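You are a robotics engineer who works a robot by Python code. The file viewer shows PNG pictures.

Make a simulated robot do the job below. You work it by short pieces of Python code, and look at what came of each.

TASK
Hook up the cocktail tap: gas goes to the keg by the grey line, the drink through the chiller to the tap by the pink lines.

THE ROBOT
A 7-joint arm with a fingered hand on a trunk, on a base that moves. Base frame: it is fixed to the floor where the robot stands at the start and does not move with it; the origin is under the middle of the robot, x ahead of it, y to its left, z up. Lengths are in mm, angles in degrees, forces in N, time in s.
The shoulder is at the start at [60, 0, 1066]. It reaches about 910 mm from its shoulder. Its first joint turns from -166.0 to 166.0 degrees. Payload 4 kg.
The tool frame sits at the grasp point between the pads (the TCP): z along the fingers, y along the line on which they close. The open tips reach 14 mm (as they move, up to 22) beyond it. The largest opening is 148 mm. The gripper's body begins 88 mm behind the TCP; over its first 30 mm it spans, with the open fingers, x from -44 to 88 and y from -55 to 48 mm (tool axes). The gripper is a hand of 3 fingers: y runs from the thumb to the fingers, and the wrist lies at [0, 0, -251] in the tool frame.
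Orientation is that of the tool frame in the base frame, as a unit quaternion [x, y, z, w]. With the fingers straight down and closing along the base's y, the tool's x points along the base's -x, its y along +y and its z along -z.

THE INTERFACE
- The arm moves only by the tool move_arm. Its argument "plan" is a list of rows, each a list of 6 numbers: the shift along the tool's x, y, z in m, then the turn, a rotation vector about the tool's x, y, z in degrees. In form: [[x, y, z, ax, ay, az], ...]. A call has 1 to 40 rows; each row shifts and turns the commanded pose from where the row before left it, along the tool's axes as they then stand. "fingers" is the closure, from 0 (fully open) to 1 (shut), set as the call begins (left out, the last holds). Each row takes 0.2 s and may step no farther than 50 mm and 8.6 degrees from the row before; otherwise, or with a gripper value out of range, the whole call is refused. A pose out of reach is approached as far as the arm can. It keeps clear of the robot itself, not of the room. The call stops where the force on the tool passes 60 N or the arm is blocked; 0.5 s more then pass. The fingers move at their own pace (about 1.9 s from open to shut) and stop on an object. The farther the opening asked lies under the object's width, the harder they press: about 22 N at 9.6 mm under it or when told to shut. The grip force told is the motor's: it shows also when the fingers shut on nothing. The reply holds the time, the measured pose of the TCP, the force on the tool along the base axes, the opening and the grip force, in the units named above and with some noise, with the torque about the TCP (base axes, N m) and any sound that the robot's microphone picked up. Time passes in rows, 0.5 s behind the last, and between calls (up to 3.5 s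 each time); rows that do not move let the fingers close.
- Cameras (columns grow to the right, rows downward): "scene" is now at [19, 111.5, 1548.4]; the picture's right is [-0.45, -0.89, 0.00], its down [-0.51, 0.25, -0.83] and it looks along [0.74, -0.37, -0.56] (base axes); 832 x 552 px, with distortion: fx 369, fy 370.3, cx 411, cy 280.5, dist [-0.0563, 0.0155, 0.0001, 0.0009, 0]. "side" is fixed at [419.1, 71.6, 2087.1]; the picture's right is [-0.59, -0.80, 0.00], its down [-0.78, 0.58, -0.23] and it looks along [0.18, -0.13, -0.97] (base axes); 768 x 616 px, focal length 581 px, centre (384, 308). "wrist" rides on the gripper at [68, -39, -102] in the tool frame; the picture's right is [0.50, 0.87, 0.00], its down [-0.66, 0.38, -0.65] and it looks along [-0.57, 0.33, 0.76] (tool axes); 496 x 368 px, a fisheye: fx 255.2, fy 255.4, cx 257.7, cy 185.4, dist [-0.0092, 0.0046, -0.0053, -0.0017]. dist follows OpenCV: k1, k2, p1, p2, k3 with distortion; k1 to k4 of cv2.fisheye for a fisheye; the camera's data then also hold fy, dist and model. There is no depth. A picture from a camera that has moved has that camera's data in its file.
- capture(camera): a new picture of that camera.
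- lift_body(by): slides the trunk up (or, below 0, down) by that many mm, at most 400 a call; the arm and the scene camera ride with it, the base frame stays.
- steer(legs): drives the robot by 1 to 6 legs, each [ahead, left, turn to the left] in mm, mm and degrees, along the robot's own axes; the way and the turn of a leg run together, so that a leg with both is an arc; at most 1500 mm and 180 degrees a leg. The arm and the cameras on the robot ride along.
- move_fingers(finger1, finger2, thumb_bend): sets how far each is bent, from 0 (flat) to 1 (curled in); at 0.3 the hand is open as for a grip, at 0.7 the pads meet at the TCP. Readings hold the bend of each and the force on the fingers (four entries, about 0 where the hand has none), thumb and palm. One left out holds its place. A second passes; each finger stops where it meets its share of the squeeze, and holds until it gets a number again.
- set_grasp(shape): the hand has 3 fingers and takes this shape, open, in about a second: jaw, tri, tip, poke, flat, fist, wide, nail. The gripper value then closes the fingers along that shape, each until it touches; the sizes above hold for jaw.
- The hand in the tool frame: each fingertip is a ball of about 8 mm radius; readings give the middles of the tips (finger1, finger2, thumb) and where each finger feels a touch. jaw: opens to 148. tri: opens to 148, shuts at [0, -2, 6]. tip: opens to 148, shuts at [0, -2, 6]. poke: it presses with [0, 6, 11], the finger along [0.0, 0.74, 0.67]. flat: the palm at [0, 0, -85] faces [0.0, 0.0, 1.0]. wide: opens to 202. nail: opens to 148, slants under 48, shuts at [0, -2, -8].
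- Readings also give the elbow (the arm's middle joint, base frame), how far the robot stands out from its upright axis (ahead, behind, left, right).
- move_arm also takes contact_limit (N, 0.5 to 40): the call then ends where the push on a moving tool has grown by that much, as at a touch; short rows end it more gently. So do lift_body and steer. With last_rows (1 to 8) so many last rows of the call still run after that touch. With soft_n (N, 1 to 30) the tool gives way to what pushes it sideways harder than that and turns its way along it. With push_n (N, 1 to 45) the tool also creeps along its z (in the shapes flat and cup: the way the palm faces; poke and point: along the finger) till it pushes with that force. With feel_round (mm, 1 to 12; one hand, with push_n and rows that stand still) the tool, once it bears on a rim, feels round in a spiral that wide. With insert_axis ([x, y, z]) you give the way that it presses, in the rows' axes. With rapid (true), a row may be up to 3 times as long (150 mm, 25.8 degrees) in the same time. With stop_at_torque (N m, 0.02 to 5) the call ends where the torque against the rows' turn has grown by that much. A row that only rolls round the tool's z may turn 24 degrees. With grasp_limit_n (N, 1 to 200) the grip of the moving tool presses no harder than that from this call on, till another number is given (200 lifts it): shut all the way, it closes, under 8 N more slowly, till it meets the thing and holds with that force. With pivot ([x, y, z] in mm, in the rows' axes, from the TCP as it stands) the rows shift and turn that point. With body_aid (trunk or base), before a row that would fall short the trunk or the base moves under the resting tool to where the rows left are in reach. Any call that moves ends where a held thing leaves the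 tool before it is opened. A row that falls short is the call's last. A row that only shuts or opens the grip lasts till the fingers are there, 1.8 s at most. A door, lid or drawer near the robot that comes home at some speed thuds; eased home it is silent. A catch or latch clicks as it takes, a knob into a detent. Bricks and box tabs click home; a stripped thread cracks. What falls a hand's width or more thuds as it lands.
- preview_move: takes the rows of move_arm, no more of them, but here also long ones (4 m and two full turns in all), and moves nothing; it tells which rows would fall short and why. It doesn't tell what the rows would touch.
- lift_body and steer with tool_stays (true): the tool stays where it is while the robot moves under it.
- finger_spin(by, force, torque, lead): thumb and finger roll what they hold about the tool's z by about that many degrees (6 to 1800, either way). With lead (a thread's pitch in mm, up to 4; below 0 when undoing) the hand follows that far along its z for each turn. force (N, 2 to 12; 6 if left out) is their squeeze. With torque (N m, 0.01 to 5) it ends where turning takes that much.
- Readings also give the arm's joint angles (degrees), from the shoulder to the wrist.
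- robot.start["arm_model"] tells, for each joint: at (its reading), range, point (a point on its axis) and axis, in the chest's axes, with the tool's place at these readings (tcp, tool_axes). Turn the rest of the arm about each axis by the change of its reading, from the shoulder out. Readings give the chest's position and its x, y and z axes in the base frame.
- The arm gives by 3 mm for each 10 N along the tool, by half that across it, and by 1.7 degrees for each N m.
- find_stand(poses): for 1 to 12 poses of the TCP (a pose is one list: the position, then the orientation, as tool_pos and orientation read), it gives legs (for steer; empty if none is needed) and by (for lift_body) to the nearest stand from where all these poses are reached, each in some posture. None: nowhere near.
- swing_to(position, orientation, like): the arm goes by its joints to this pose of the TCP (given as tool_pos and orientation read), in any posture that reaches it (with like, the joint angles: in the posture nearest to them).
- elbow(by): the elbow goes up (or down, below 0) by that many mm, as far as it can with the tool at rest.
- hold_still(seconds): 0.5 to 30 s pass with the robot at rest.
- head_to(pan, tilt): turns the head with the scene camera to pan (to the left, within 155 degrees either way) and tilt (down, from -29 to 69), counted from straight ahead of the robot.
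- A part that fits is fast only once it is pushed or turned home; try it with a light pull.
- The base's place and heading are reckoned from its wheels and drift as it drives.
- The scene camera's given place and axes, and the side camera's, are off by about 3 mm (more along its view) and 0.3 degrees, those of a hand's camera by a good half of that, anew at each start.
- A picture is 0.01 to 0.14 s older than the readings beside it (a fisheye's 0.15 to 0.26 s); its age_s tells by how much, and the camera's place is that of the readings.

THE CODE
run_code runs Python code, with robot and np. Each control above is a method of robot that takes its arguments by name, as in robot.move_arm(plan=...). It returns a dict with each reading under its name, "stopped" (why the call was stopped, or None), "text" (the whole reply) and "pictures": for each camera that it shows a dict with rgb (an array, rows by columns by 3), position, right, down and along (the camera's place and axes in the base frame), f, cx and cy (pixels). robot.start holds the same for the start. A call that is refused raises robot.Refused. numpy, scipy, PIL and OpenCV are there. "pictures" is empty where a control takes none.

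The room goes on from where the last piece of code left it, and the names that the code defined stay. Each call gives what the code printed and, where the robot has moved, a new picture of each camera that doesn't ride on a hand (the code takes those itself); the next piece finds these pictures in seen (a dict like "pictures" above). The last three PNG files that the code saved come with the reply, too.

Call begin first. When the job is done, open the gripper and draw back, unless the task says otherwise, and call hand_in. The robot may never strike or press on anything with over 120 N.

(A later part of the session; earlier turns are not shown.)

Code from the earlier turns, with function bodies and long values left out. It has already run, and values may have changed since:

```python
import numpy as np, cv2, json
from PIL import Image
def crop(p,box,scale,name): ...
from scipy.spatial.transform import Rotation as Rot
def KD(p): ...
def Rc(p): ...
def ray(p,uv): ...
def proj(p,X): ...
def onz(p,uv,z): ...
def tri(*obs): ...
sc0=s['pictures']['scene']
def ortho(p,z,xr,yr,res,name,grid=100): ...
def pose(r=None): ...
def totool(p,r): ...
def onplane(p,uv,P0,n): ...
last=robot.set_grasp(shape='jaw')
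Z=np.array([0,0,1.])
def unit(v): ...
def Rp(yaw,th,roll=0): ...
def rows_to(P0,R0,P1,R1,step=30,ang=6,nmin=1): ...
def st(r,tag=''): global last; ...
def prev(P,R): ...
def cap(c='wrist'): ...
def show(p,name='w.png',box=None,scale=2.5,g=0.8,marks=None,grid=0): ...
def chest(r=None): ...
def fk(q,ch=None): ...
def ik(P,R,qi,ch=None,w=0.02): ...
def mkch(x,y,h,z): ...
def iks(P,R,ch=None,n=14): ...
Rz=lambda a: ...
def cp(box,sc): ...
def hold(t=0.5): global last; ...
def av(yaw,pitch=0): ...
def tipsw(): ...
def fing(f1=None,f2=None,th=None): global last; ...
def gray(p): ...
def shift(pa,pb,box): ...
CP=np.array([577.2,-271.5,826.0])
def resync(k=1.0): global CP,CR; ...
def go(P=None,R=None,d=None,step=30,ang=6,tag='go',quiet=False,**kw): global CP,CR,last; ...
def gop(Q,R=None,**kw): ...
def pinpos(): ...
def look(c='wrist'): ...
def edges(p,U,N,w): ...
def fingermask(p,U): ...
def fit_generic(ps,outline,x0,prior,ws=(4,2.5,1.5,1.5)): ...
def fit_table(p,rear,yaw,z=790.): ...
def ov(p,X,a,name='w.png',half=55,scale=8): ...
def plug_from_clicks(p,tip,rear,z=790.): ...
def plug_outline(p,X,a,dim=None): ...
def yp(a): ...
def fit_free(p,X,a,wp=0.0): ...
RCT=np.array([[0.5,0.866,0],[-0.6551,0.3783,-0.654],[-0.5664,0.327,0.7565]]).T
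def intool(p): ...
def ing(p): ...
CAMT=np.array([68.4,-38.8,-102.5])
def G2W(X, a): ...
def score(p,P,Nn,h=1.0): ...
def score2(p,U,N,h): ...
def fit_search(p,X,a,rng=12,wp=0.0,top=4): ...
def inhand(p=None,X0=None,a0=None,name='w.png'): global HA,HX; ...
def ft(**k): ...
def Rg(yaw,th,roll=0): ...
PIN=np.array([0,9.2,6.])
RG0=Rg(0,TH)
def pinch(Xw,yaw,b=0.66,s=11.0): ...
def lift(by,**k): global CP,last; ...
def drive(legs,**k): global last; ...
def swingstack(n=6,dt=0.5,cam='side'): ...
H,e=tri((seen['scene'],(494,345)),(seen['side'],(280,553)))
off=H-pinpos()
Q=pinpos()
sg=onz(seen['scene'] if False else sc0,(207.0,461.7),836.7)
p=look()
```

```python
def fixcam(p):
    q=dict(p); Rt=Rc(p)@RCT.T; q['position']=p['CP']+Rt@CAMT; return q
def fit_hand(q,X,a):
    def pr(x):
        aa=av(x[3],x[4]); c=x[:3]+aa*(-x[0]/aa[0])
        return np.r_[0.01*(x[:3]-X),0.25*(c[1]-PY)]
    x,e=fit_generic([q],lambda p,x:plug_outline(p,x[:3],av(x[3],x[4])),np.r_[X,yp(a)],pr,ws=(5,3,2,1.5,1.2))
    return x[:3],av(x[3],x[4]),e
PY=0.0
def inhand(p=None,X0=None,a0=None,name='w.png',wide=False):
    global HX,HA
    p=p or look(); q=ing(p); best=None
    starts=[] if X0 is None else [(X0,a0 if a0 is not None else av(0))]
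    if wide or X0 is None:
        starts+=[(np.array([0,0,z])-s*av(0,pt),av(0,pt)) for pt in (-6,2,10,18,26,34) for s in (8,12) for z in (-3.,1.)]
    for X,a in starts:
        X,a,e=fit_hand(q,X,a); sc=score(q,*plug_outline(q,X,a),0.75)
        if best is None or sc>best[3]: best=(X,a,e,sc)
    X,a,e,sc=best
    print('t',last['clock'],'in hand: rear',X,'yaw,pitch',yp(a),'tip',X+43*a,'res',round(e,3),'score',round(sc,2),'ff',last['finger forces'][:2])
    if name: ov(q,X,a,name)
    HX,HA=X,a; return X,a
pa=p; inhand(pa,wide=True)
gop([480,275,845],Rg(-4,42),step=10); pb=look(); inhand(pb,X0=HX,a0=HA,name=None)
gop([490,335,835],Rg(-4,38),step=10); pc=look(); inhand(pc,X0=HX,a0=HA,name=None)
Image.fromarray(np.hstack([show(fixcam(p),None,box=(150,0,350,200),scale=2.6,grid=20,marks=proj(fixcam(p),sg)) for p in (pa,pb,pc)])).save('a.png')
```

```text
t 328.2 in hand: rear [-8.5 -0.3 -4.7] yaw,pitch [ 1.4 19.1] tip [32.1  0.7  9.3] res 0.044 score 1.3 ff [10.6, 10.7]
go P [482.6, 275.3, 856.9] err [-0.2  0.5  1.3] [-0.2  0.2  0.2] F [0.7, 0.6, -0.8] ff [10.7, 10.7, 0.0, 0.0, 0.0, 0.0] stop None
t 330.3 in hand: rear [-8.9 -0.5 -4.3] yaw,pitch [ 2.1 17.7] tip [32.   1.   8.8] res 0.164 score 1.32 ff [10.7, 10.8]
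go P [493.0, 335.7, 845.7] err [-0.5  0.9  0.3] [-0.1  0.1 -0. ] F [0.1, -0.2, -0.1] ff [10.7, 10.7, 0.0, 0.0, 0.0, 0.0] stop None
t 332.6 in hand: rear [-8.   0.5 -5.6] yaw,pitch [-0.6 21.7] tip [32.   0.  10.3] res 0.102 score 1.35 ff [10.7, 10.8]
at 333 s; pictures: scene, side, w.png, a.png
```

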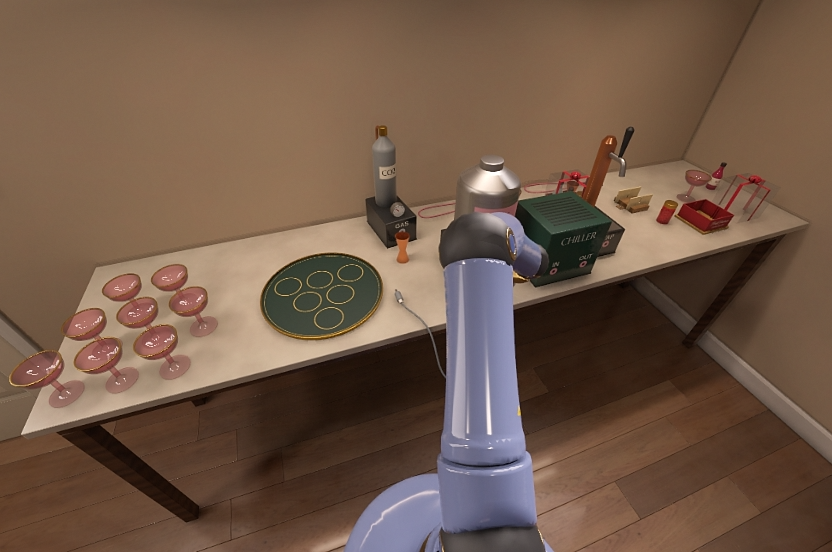

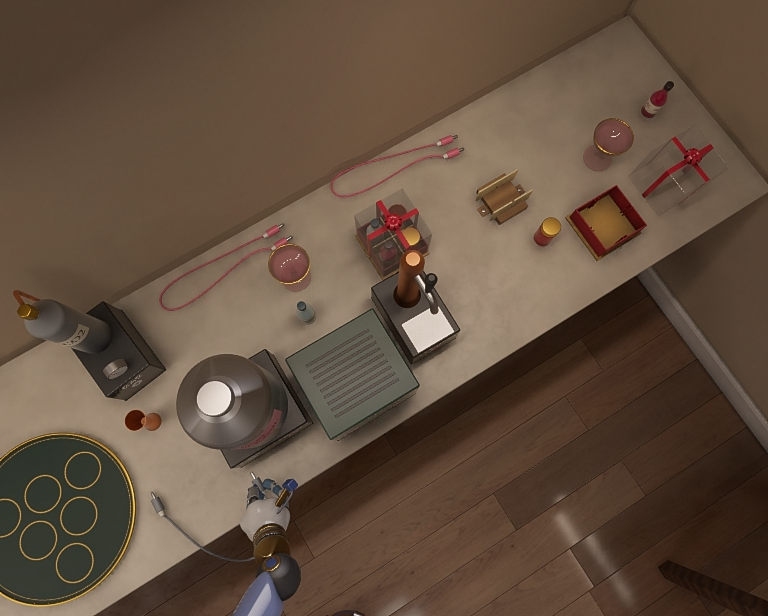

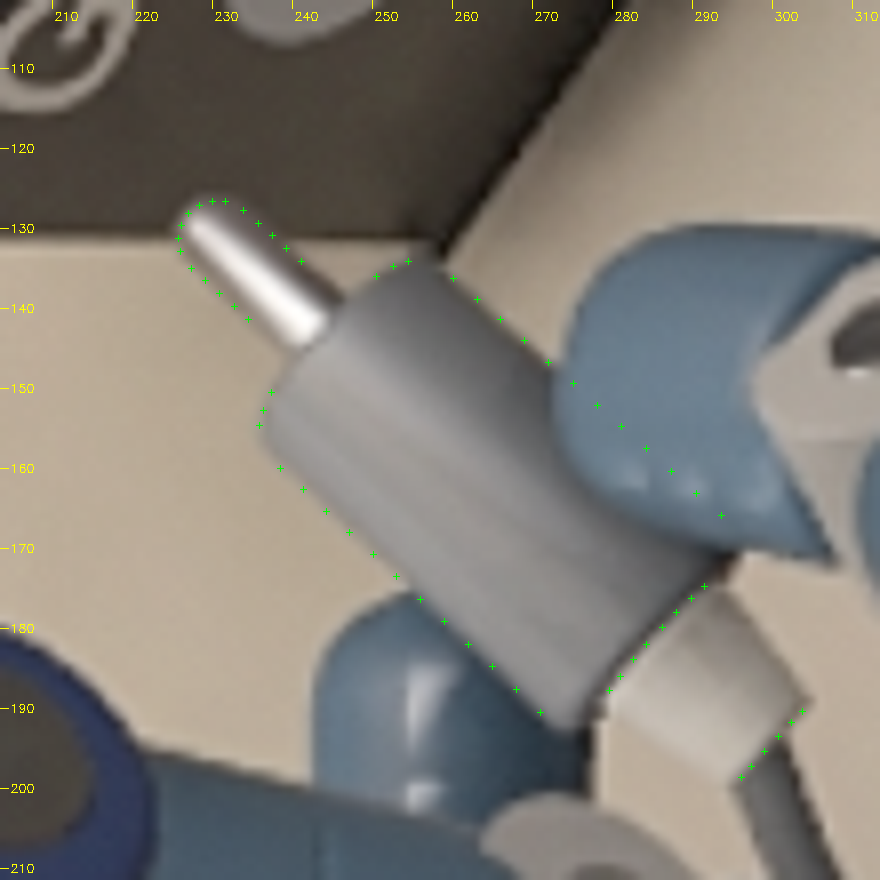

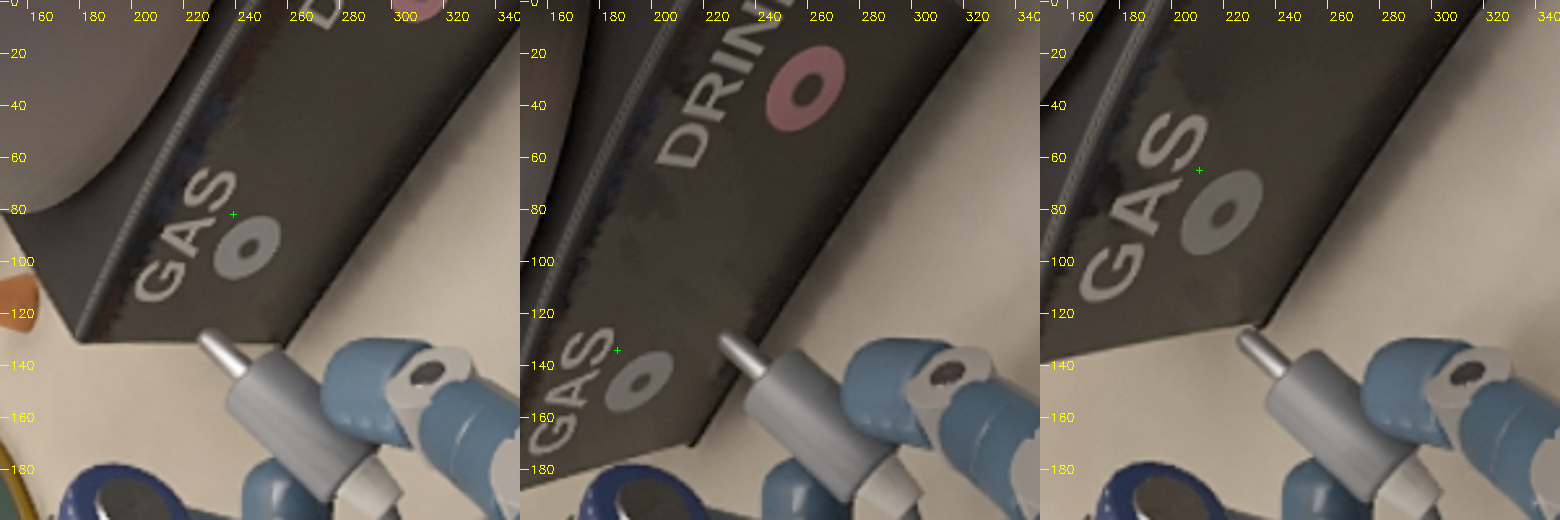

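```python
def ring_outline(C,yaw,Ro,Ri):
    l=av(yaw+90); an=np.radians(np.arange(0,360,12)); E=np.cos(an)[:,None]*l+np.sin(an)[:,None]*Z
    return np.vstack([C+Ro*E,C+Ri*E[::2]]),np.vstack([E,E[::2]])
fa,fb,fc=[fixcam(p) for p in (pa,pb,pc)]
C0,e=tri((fa,(244.6,95.0)),(fb,(195.5,146.2)),(fc,(219.3,81.3))); print(C0,e)
x,e=fit_generic([fa,fb,fc],lambda p,x:ring_outline(x[:3],x[3],x[4],x[5]),np.r_[C0,-4,11,4],lambda x:[]); print(x.round(2).tolist(),e)
for f in (fa,fb,fc):
    x1,e=fit_generic([f],lambda p,y:ring_outline(y[:3],y[3],x[4],x[5]),x[:4],lambda x:[]); print(x1.round(2).tolist(),e)
# bottom edge of the panel
def line_pts(x,C,z,t0,t1,n=25):
    l=av(x[1]+90); a=av(x[1]); t=np.linspace(t0,t1,n)
    return np.r_[C[:2],z]+a*x[0]+t[:,None]*l, np.tile(-a,(n,1))
for f in (fa,fb,fc):
    y,e=fit_generic([f],lambda p,y:line_pts(y,x[:3],781,-75 if f is fc else -100,25),[0,-4],lambda x:[],ws=(6,3,2)); print('edge',y,e)
Image.fromarray(np.hstack([show(f,None,box=np.r_[proj(f,x[:3])-30,proj(f,x[:3])+30].round(),scale=8,marks=proj(f,ring_outline(x[:3],*x[3:])[0])) for f in (fa,fb,fc)])).save('a.png')
xs=x
```

```text
[549.6 314.6 829.2] [0.4 0.6 0.2]
[549.04, 314.43, 829.41, -4.73, 12.09, 3.58] 0.24414243856947845
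[548.11, 313.87, 830.96, -5.95] 0.03303889448177278
[549.05, 314.85, 828.53, -5.06] 0.20240550803027937
[549.04, 314.4, 829.57, -4.77] 0.23216088989463596
edge [-0.3 -4.7] 0.018254257933911045
edge [-1.2 -4.9] 0.038095386473180726
edge [-0.5 -4.8] 0.016008760677727454
Traceback (most recent call last):
  File "code46", line 16, in <module>
    Image.fromarray(np.hstack([show(f,None,box=np.r_[proj(f,x[:3])-30,proj(f,x[:3])+30].round(),scale=8,marks=proj(f,ring_outline(x[:3],*x[3:])[0])) for f in (fa,fb,fc)])).save('a.png')
                               ~~~~^^^^^^^^^^^^^^^^^^^^^^^^^^^^^^^^^^^^^^^^^^^^^^^^^^^^^^^^^^^^^^^^^^^^^^^^^^^^^^^^^^^^^^^^^^^^^^^^^^^^^^^^^^^^^^^^^
  File "code6", line 39, in show
    im=p['rgb']; box=box or (0,0,im.shape[1],im.shape[0]); box=[int(round(b)) for b in box]
                     ^^^^^^^^^^^^^^^^^^^^^^^^^^^^^^^^^^^^
ValueError: The truth value of an array with more than one element is ambiguous. Use a.any() or a.all()
at 333 s; pictures: none, as the robot has not moved
```

```python
RO,RI=12.05,3.6
def aim_pose(S,yaw,gap,X=None,a=None):
    X=HX if X is None else X; a=HA if a is None else a
    y,pt=yp(a)
    M=Rz(yaw)@Rot.from_euler('y',pt,degrees=True).as_matrix()@Rz(-y)   # pinch frame -> world
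    tip=X+45.8*a
    Q=np.array(S)-gap*av(yaw)-M@tip
    return Q,M@RG0
def sock_fit(p,S,yaw,w=0.5):
    f=fixcam(p); best=None
    for dy in (0,-3,3):
      for dz in (0,-3,3):
        S0=S+dy*av(yaw+90)+dz*Z
        x,e=fit_generic([f],lambda p,y:ring_outline(y,yaw,RO,RI),S0,lambda y:[w*((y-S)@av(yaw))],ws=(3,2,1.5))
        sc=score(f,*ring_outline(x,yaw,RO,RI),0.75)
        if best is None or sc>best[1]+0.02: best=(x,sc,e)
    return best
def check(S,yaw,name='w.png',wide=False,refit=True):
    p=look(); X,a=inhand(p,X0=HX,a0=HA,name=None,wide=wide); f=fixcam(p)
    Rt=Rc(p)@RCT.T; M=Rt@RG0.T; Q=CP+Rt@PIN; Xw=Q+M@X; aw=M@a
    S2,sc,e=sock_fit(p,S,yaw) if refit else (S,0,0)
    d=(Xw+45.8*aw-S2)@Rz(yaw)
    print('  socket',S2,round(sc,2),round(e,2),'tip-socket (fwd,left,up)',d,'axis',yp(aw)-[yaw,0],'F',last['force'])
    if name:
        c=proj(f,Xw+35*aw); show(f,name,box=(c[0]-55,c[1]-55,c[0]+65,c[1]+65),scale=7,marks=proj(f,np.vstack([plug_outline(f,Xw,aw)[0],ring_outline(S2,yaw,RO,RI)[0]])),grid=10)
    return S2,d
S=xs[:3].copy(); SY=-4.8
HX,HA=np.array([-8.4,-0.2,-4.9]),av(1,19.8)
Q,R=aim_pose(S,SY,10); gop(Q,R,step=8); print(last['joint angles'])
S,d=check(S,SY)
```

```text
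Traceback (most recent call last):
  File "code47", line 28, in <module>
    S=xs[:3].copy(); SY=-4.8
      ^^
NameError: name 'xs' is not defined
at 333 s; pictures: none, as the robot has not moved
```

```python
S=np.array([549.0,314.4,829.4]); SY=-4.8
HX,HA=np.array([-8.4,-0.2,-4.9]),av(1,19.8)
Q,R=aim_pose(S,SY,10); gop(Q,R,step=8); print(last['joint angles'])
S,d=check(S,SY)
```

```text
go P [505.6, 317.9, 842.5] err [-1.4 -0.1  1.1] [ 0. -0.  0.] F [-0.1, 0.6, 0.3] ff [10.7, 10.7, 0.1, 0.0, 0.1, 0.0] stop None
[20.2, 55.4, -34.8, 82.5, 81.9, 42.8, 89.8]
t 334.0 in hand: rear [-8.7 -0.1 -4.9] yaw,pitch [ 2. 18.] tip [32.2  1.3  8.4] res 0.075 score 1.22 ff [10.7, 10.7]
  socket [549.4 313.4 829.9] 1.36 0.21 tip-socket (fwd,left,up) [-10.7   1.8  -1.7] axis [ 0.9 -1.6] F [0.4, 0.2, 0.7]
at 334 s; pictures: scene, side, w.png
```

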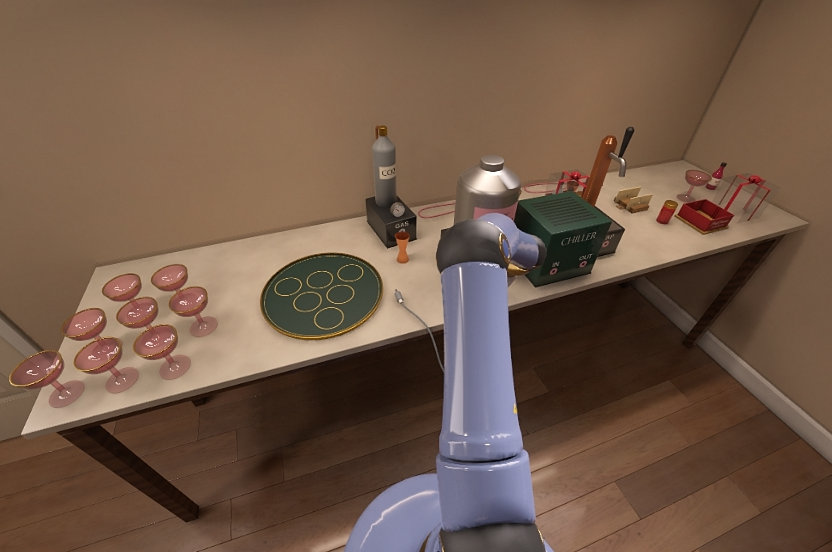

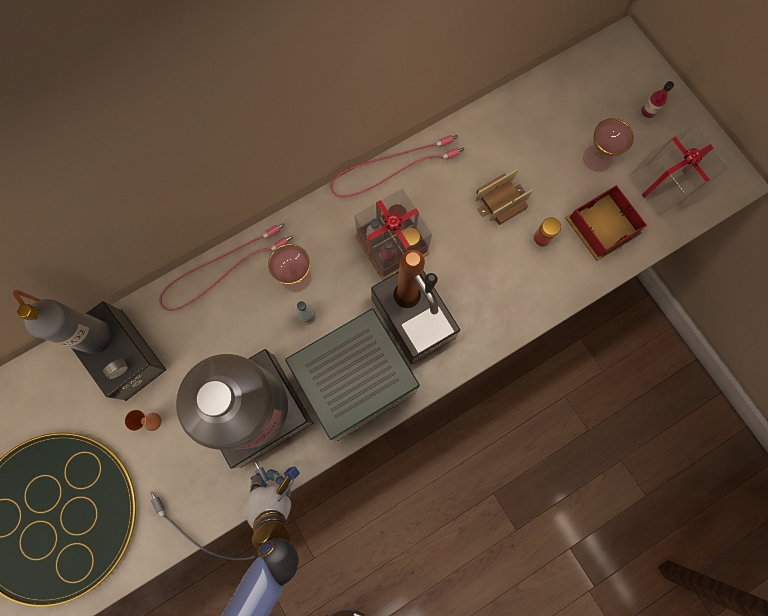

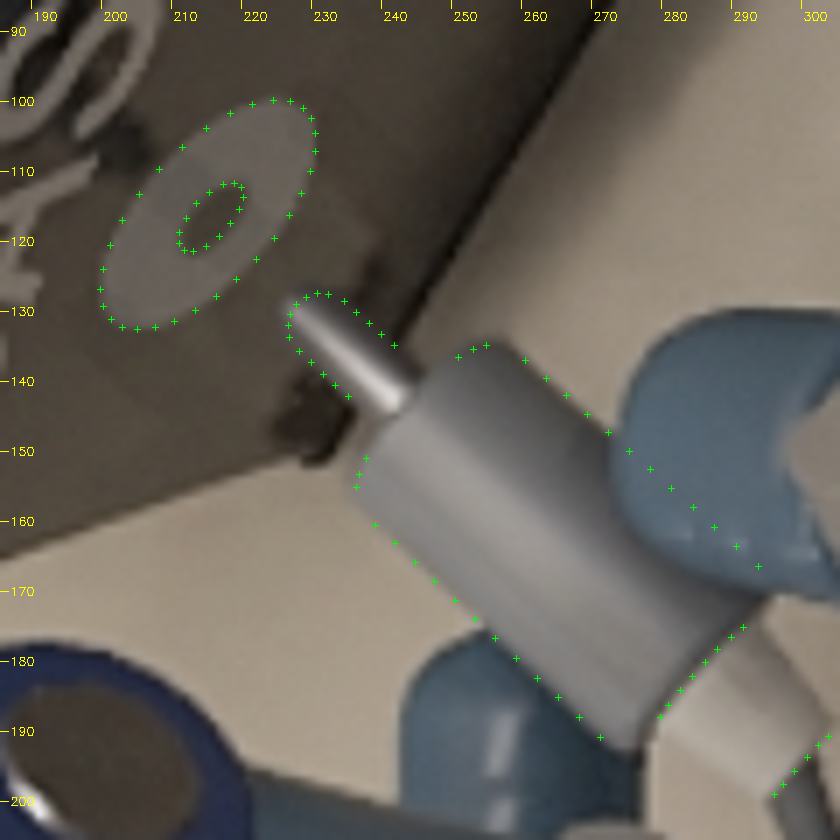

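```python
def mv(f=0,l=0,u=0,yaw=None,**k):
    return go(d=Rz(SY if yaw is None else yaw)@np.array([f,l,u],float),**k)
mv(7,-0.8,0.7,step=2)
S,d=check(S,SY,name='a.png')
P0=CP.copy()
r=mv(11,step=0.7,contact_limit=3); print((CP-P0)@Rz(SY), r['text'][-200:])
S_,d=check(S,SY,refit=False)
```

```text
go P [512.9, 315.8, 841.4] err [-1.  -0.8 -0.7] [-0.1 -0.1  0. ] F [-0.6, 0.2, -0.2] ff [10.7, 10.7, 0.0, 0.0, 0.0, 0.0] stop None
t 335.4 in hand: rear [-8.7 -0.2 -4.6] yaw,pitch [ 0.7 18.9] tip [32.   0.3  9.4] res 0.089 score 1.23 ff [10.7, 10.6]
  socket [549.5 314.4 831.1] 1.11 0.24 tip-socket (fwd,left,up) [-3.5 -1.1 -1.2] axis [-0.2 -0.6] F [0.3, -0.4, -0.5]
go P [521.1, 315.7, 843.1] err [-3.7  0.   1. ] [-0.1 -0.2 -0. ] F [-1.3, 0.0, 0.0] ff [10.6, 10.9, 0.0, 0.0, 0.0, 0.1] stop stopped in row 15: the force on the tool changed by as much as was asked; the commanded pose now lies on the row's line, as far along as the tool got
[ 7.3 -0.3  1. ] 0], [0.0, 0.0, 1.0]]
head pan, tilt: [-25.0, 42.0]
stopped in row 15: the force on the tool changed by as much as was asked; the commanded pose now lies on the row's line, as far along as the tool got
t 339.5 in hand: rear [-8.5  0.6 -6.9] yaw,pitch [ 0.8 22.7] tip [31.1  1.1  9.7] res 0.085 score 1.19 ff [10.6, 11.0]
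  socket [549.5 314.4 831.1] 0 0 tip-socket (fwd,left,up) [ 3.  -0.5  0.6] axis [-0.1  3.2] F [-0.5, 0.0, 0.9]
at 339 s; pictures: scene, side, a.png, w.png
```

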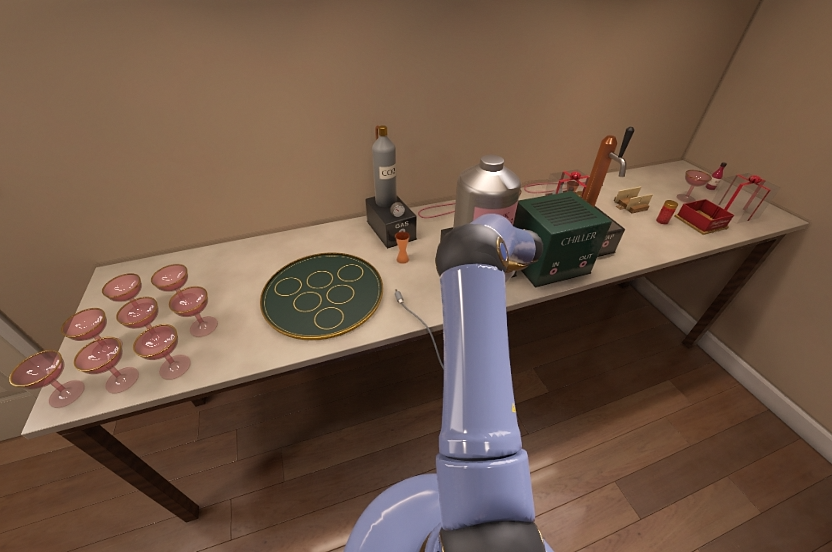

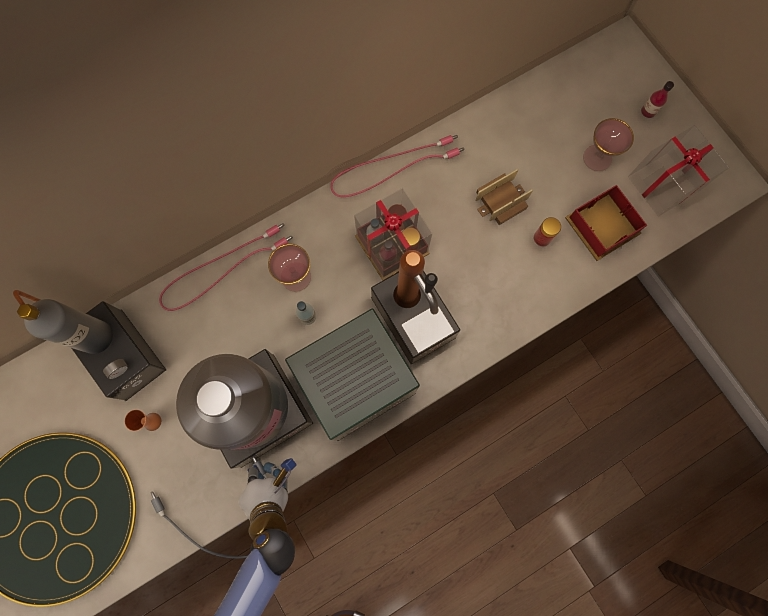

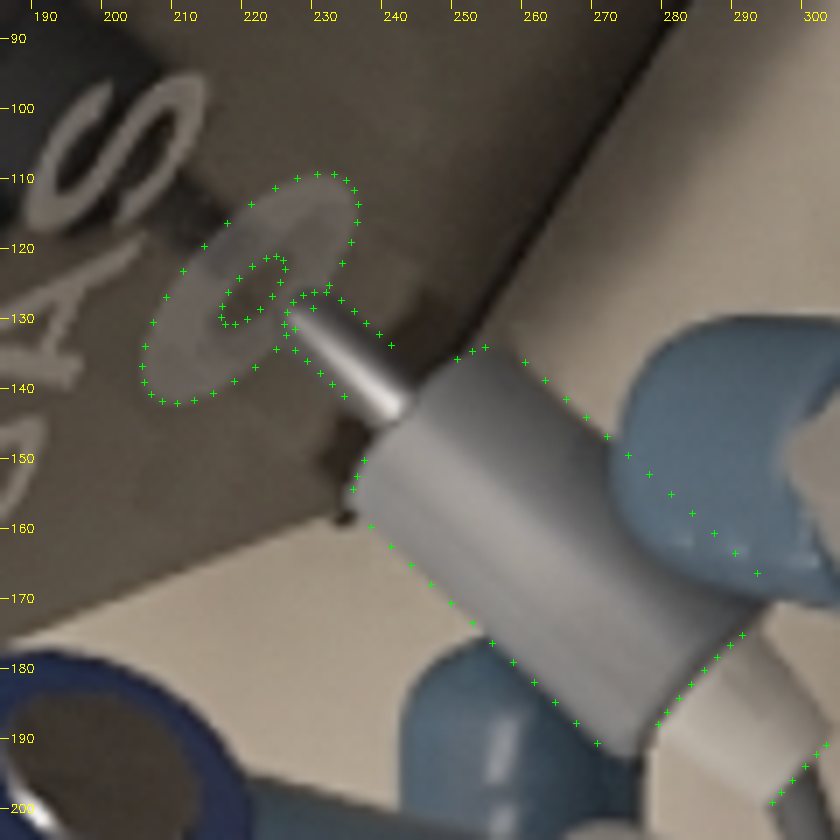

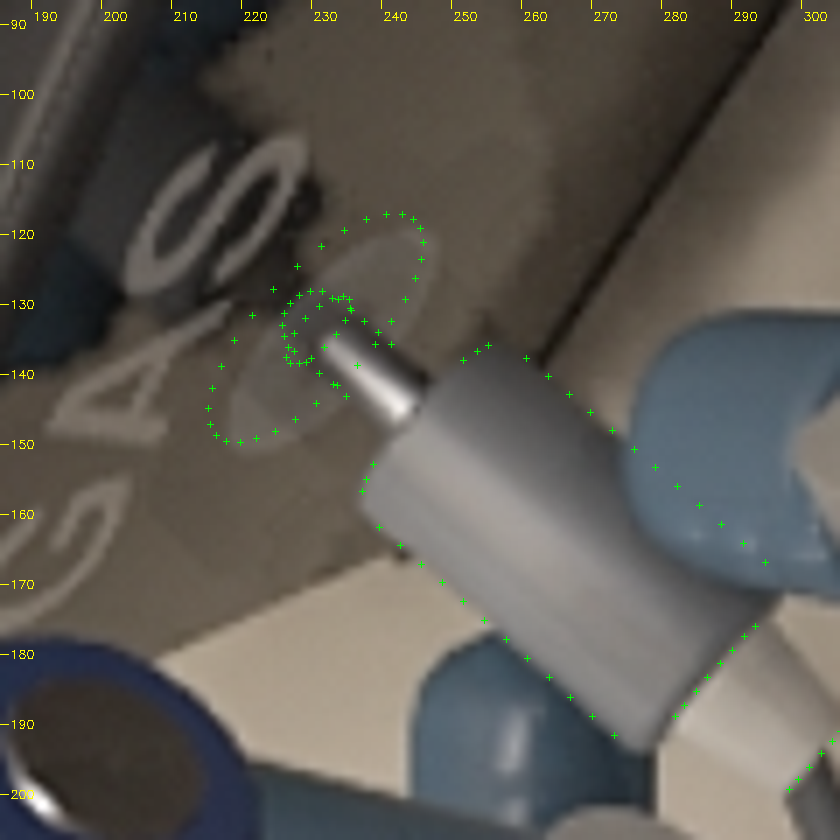

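```python
mv(0,0,1.0)
P0=CP.copy()
r=mv(17,step=0.7,contact_limit=10); print((CP-P0)@Rz(SY)); print([l for l in r['text'].split('\n') if 'sound' in l or 'click' in l or 'heard' in l or 'touch' in l or 'tips' in l], r.keys())
S_,d=check(S,SY,refit=False)
```

```text
go P [522.3, 315.8, 843.4] err [ 1.2  0.1 -0.7] [-0.  0.  0.] F [0.6, 0.0, -0.2] ff [10.6, 10.9, 0.0, 0.0, 0.0, 0.0] stop None
go P [529.6, 315.2, 844.1] err [-8.4  0.9  0. ] [0.1 0.6 0. ] F [-4.3, 1.3, 0.0] ff [10.1, 10.6, 0.0, 0.0, 0.0, 0.0] stop stopped in row 21: the force on the tool changed by as much as was asked; the commanded pose now lies on the row's line, as far along as the tool got
[8.5 0.2 0. ]
['fingertips: [[14.0, 14.5, 7.7], [-15.8, 14.4, 7.8], [-0.5, 28.0, -38.2]]', 'touch: [[8.4, 14.7, 8.4], [-9.1, 14.3, 7.9], -]'] dict_keys(['stopped', 'text', 'clock', 'tool_pos', 'orientation', 'force', 'ft_torque', 'opening', 'gripper_force', 'shape', 'bend', 'finger forces', 'fingertips', 'touch', 'joint angles', 'elbow', "joints allow a turn about the tool's z of", 'trunk travel left (down, up)', 'robot x, y, heading', 'stands out', 'chest position', 'chest axes', 'head pan, tilt', 'stopped in row 21', 'pictures'])
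t 345.1 in hand: rear [-9.9  1.2 -9.2] yaw,pitch [-3. 27.] tip [28.4 -0.7 10.2] res 0.087 score 1.11 ff [10.3, 11.0]
  socket [549.5 314.4 831.1] 0 0 tip-socket (fwd,left,up) [ 8.9 -2.3  2.9] axis [-3.6  6.7] F [-5.3, 0.7, 1.5]
at 345 s; pictures: scene, side, w.png
```

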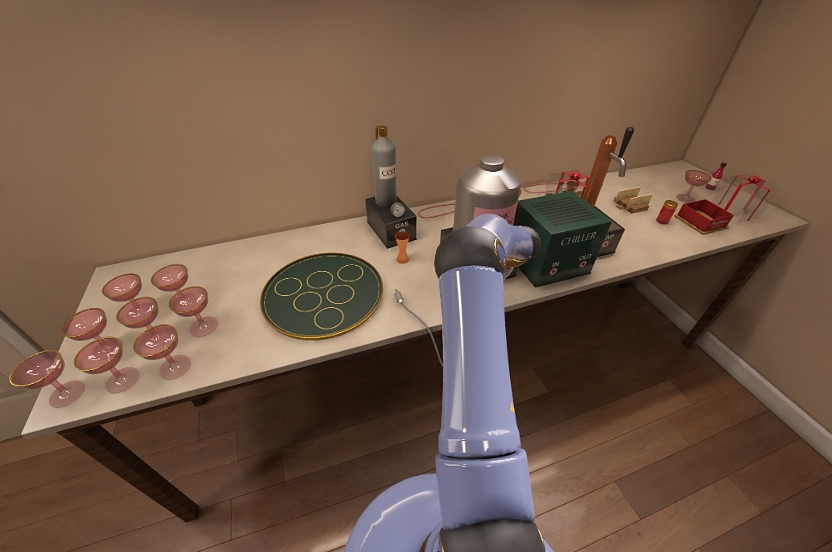

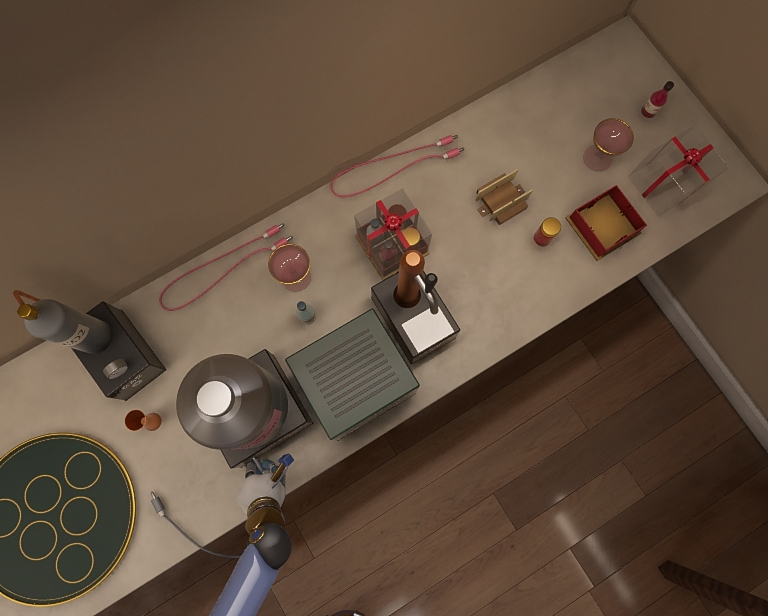

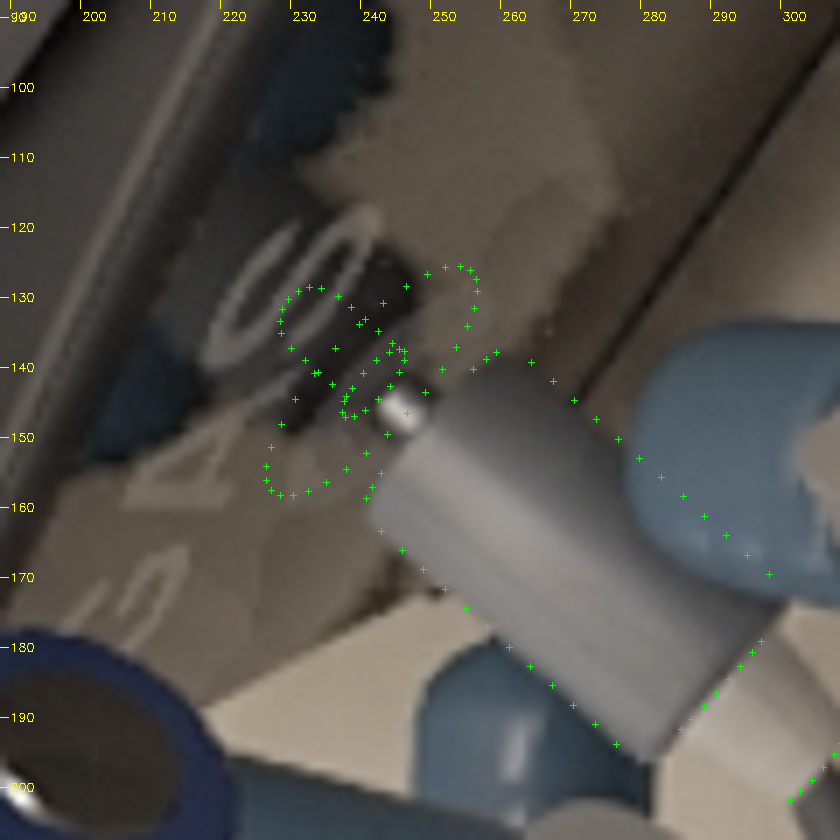

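```python
def snd(r): 
    t=[l for l in r['text'].split('\n') if any(k in l.lower() for k in('sound','click','heard','thud','micro'))]
    if t: print('SOUND',t)
mv(0,0.3,1.5)
P0=CP.copy()
r=mv(12,0,1.5,step=0.7,contact_limit=11); print((CP-P0)@Rz(SY)); snd(r); print(last['fingertips'])
S_,d=check(S,SY,refit=False,name=None); snd(last)
p=look(); show(p,'w.png',box=(200,100,320,220),scale=7)
```

```text
go P [530.7, 314.7, 845.4] err [ 1.1 -0.8 -0.2] [ 0.  -0.  -0.2] F [-4.1, -0.2, -0.5] ff [10.4, 10.4, 0.1, 0.0, 0.0, 0.1] stop None
go P [540.8, 315.5, 847.2] err [-0.8  1.   0.1] [-0.   0.3  0.1] F [-8.0, 2.0, -0.7] ff [10.0, 10.6, 0.0, 0.1, 0.1, 0.0] stop None
[12.   0.   1.5]
[[13.4, 17.2, 7.7], [-14.4, 15.6, 6.8], [-0.4, 28.3, -37.8]]
t 350.1 in hand: rear [ -8.1   2.3 -12.5] yaw,pitch [-5.1 31.3] tip [28.5 -0.9  9.9] res 0.056 score 0.89 ff [9.8, 10.9]
  socket [549.5 314.4 831.1] 0 0 tip-socket (fwd,left,up) [20.9 -2.2  5.6] axis [-5.3 11. ] F [-7.3, 2.0, 0.0]
at 351 s; pictures: scene, side, w.png
```

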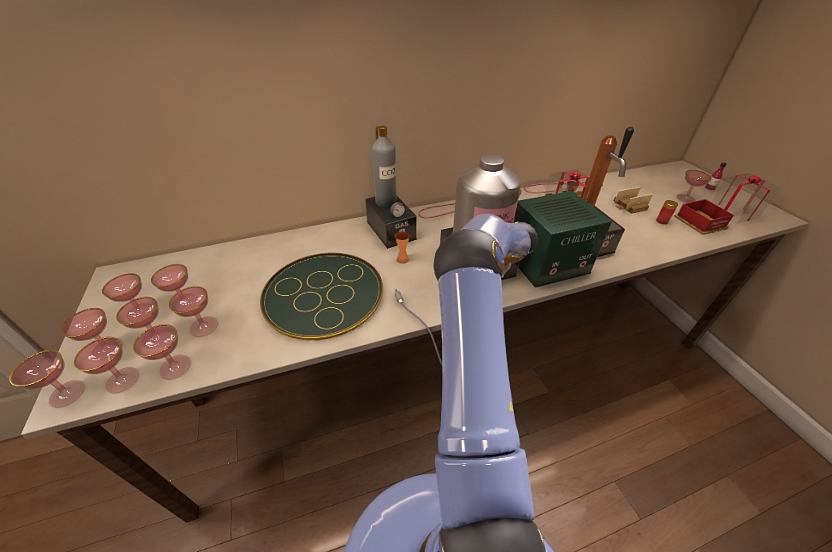

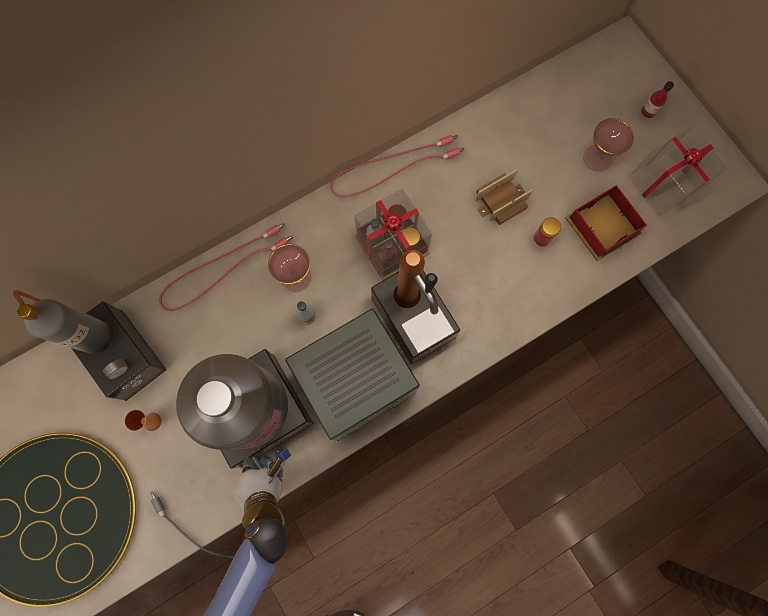

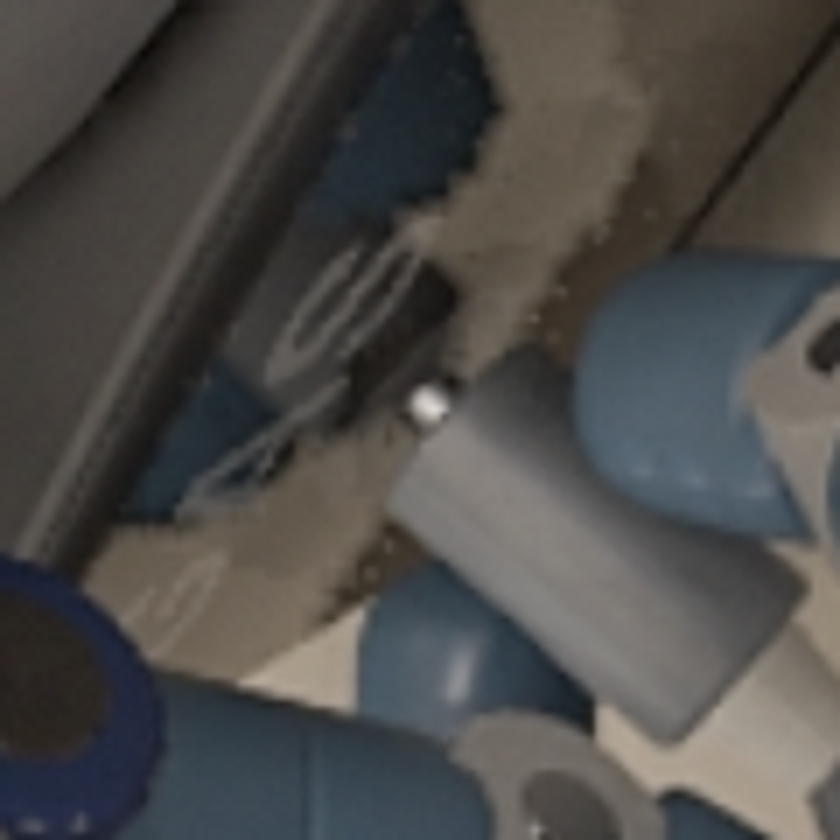

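```python
mv(-5,0,-1,step=1); print(last['fingertips']); snd(last)
fing(0.6,0.6,None); snd(last)
mv(-25,0,12,step=6)
def plug_outline_body(p,X,a):
    P,N=plug_outline(p,X,a); k=((P-X)@a)<30.5; return P[k],N[k]
def fit_seated(ps,S,yaw,g0=2):
    best=None
    for g in (0,3,6):
      for pt in (0,8):
        x0=np.r_[S-(30+g)*av(yaw,pt),yaw,pt]
        x,e=fit_generic(ps,lambda p,x:plug_outline_body(p,x[:3],av(x[3],x[4])),x0,lambda x:0.3*((x[:3]+32*av(x[3],x[4])-S)@Rz(yaw))[1:],ws=(4,3,2,1.5))
        sc=np.mean([score(p,*plug_outline_body(p,x[:3],av(x[3],x[4])),0.75) for p in ps])
        if best is None or sc>best[1]: best=(x,sc,e)
    x,sc,e=best; print('front-socket',(x[:3]+30*av(x[3],x[4])-S)@Rz(yaw),'axis',x[3:]-[yaw,0],round(sc,2),round(e,2)); return x
p=look(); f=fixcam(p); S2,sc,e=sock_fit(p,S,SY); print(S2,sc,e)
x=fit_seated([f],S2,SY); c=proj(f,S2-15*av(SY))
show(f,'w.png',box=(c[0]-55,c[1]-55,c[0]+55,c[1]+55),scale=8,marks=proj(f,np.vstack([plug_outline_body(f,x[:3],av(x[3],x[4]))[0],ring_outline(S2,SY,RO,RI)[0][:30]])))
```

```text
go P [537.9, 313.0, 843.5] err [ 1.3 -1.9 -2.6] [-0.1 -0.1  0.1] F [-2.4, 0.4, -0.9] ff [9.8, 10.1, 0.0, 0.1, 0.0, 0.0] stop None
[[12.1, 14.1, 7.8], [-13.5, 13.7, 7.8], [0.5, 29.2, -38.0]]
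fing [0.6, 0.6, 1.0] [[22.8, 14.2, 5.9], [-23.2, 14.4, 6.4], [0.4, 28.1, -39.1]] ff [0.0, 0.0, 0.1, 0.0, 0.0, 0.0] grip 0.1 F [0.0, 0.2, -0.1]
go P [514.3, 316.6, 857.6] err [ 2.6 -0.4 -0.5] [-0.1 -0.1 -0. ] F [-0.5, 0.4, -0.3] ff [0.0, 0.0, 0.0, 0.1, 0.0, 0.1] stop None
[549.9 315.  833.1] 0.8563665516706537 0.2238609877826036
front-socket [-8.3 -1.3 -1.2] axis [-0.5  2.2] 1.39 0.07
at 355 s; pictures: scene, side, w.png
```

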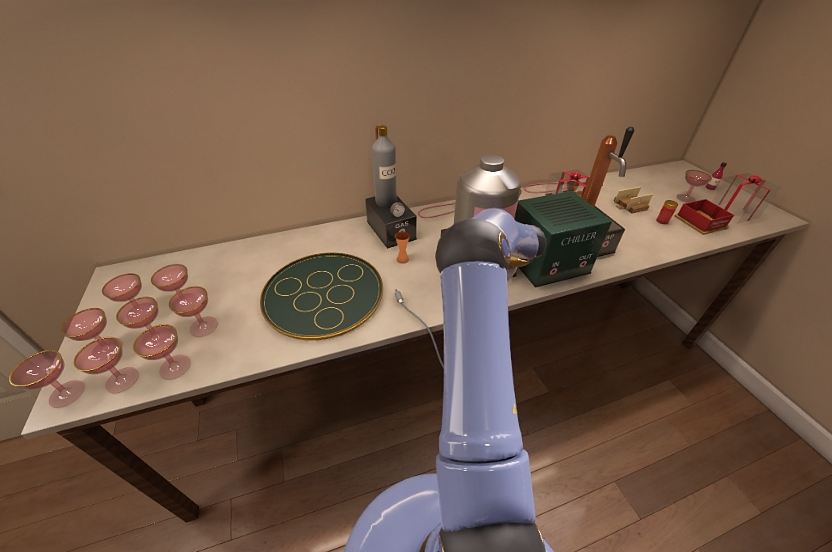

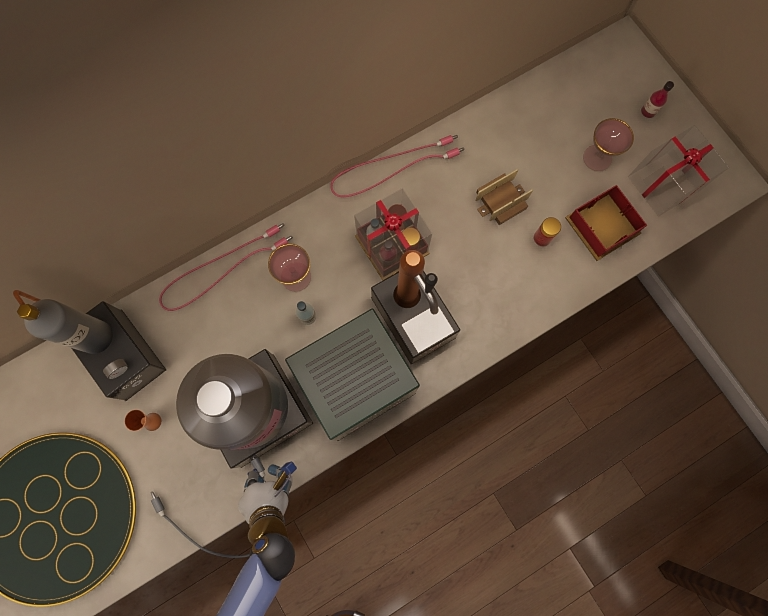

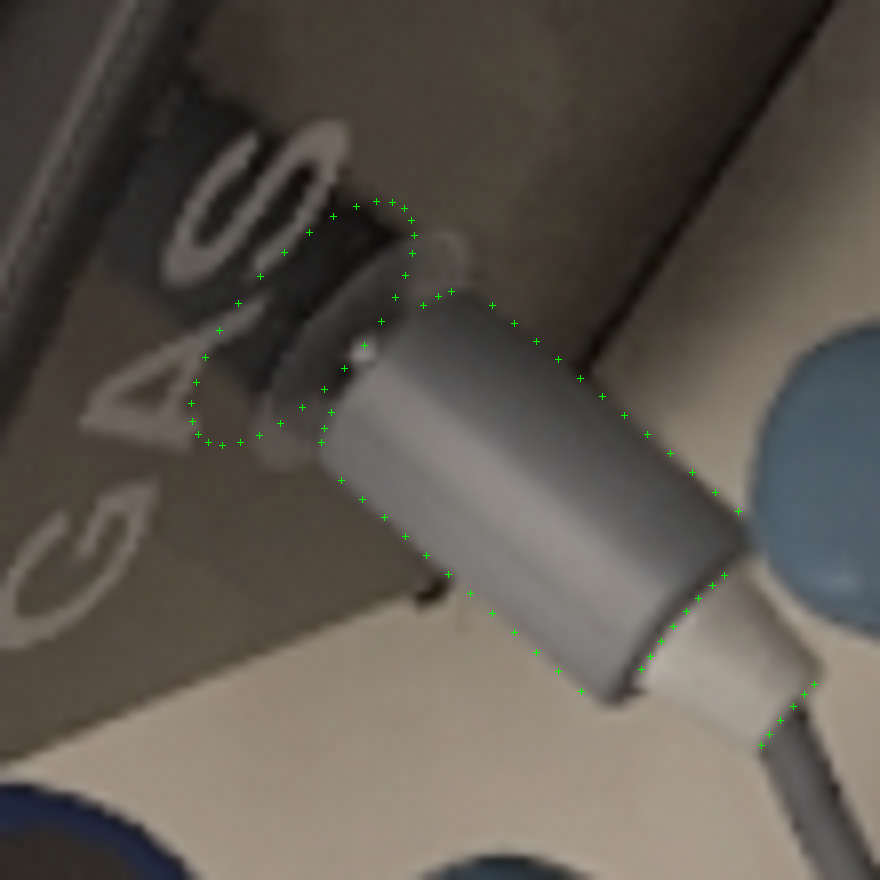

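```python
print(x); Xp=x[:3].copy(); ap=av(x[3],x[4])
gop(Xp-16*ap+[0,0,12],Rg(SY,58),step=6)
p=look(); f=fixcam(p)
xx,e=fit_generic([f],lambda p,x:plug_outline_body(p,x[:3],av(x[3],x[4])),x,lambda y:0.1*(y[:3]-x[:3]),ws=(6,4,3,2,1.5)); print(xx,e)
c=proj(f,xx[:3]+15*ap); show(f,'a.png',box=(c[0]-55,c[1]-55,c[0]+55,c[1]+55),scale=8,marks=proj(f,plug_outline_body(f,xx[:3],av(xx[3],xx[4]))[0]))
```

```text
[511.6 317.2 830.8  -5.3   2.2]
go P [497.7, 317.7, 852.4] err [ 2.2 -1.  -0.7] [-0.1 -0.2 -0.2] F [-0.3, -0.1, -0.9] ff [0.0, 0.0, 0.0, 0.0, 0.0, 0.0] stop None
[512.7 317.8 830.4  -4.8   2.1] 0.0732005552216497
at 357 s; pictures: scene, side, a.png
```

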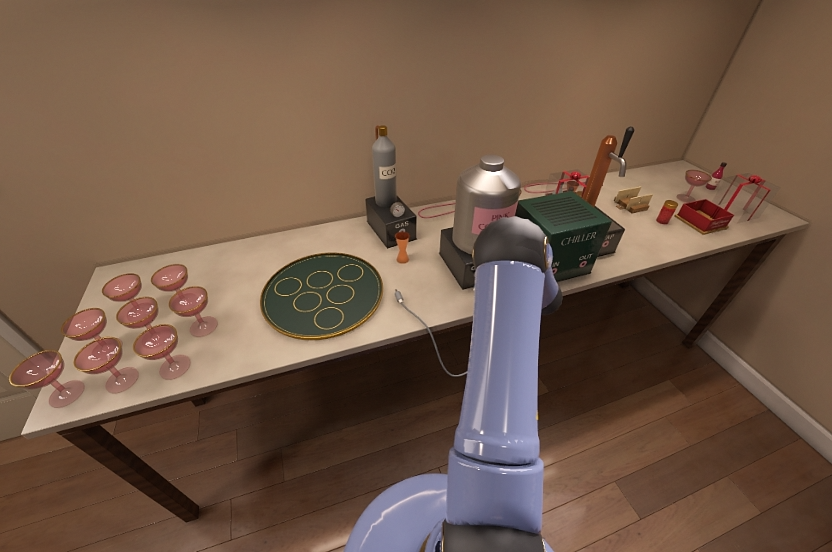

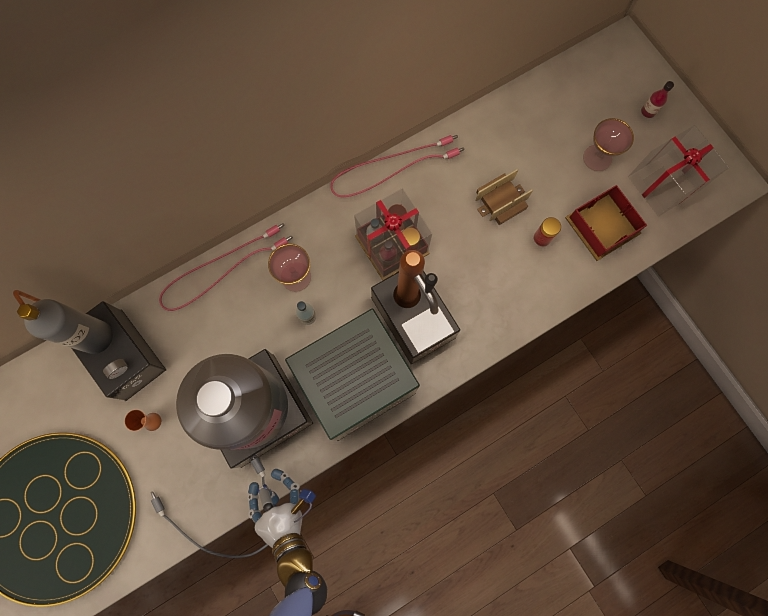

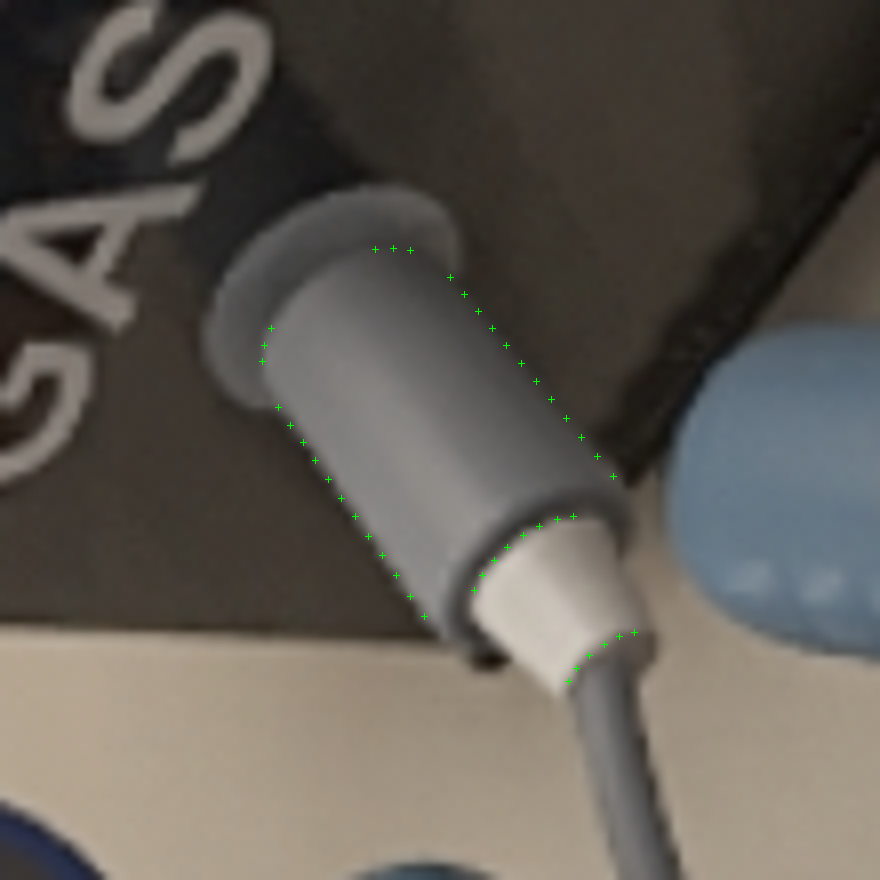

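```python
Xp=xx[:3].copy()
gop(Xp-11*ap+[0,0,1.5],step=4)
fing(0.668,0.668,None); print(last.get('touch'))
pA=look()
P0=CP.copy()
r=mv(18,0,1.5,step=0.7,contact_limit=15); print((CP-P0)@Rz(SY)); snd(r); print(last['fingertips'],last.get('touch'))
pB=look(); print(last['force']); snd(last)
Image.fromarray(np.hstack([show(p,None,box=(190,80,320,210),scale=5.5) for p in (pA,pB)])).save('w.png')
```

```text
go P [503.7, 317.9, 842.4] err [ 2.2 -0.9 -0.1] [-0.  -0.1 -0.1] F [0.7, 0.8, -0.1] ff [0.0, 0.0, 0.0, 0.0, 0.1, 0.1] stop None
fing [0.66, 0.66, 1.0] [[13.1, 8.3, 6.2], [-13.2, 7.8, 6.1], [-0.5, 27.8, -37.2]] ff [0.1, 0.0, 0.0, 0.1, 0.1, 0.1] grip 0.2 F [0.1, 0.0, -0.4]
None
go P [522.1, 315.7, 841.6] err [ 2.6 -1.6 -2.4] [-0.  -0.1 -0.1] F [-1.1, -1.4, 1.5] ff [3.7, 1.8, 0.1, 0.0, 0.1, 0.0] stop None
[18.  -0.   1.5]
[[14.1, 9.2, 5.1], [-14.6, 7.3, 4.9], [-0.6, 28.5, -37.9]] [[8.7, 11.1, 6.5], [-9.7, 10.0, 6.2], None]
[-2.4, -0.2, 1.7]
at 366 s; pictures: scene, side, w.png
```

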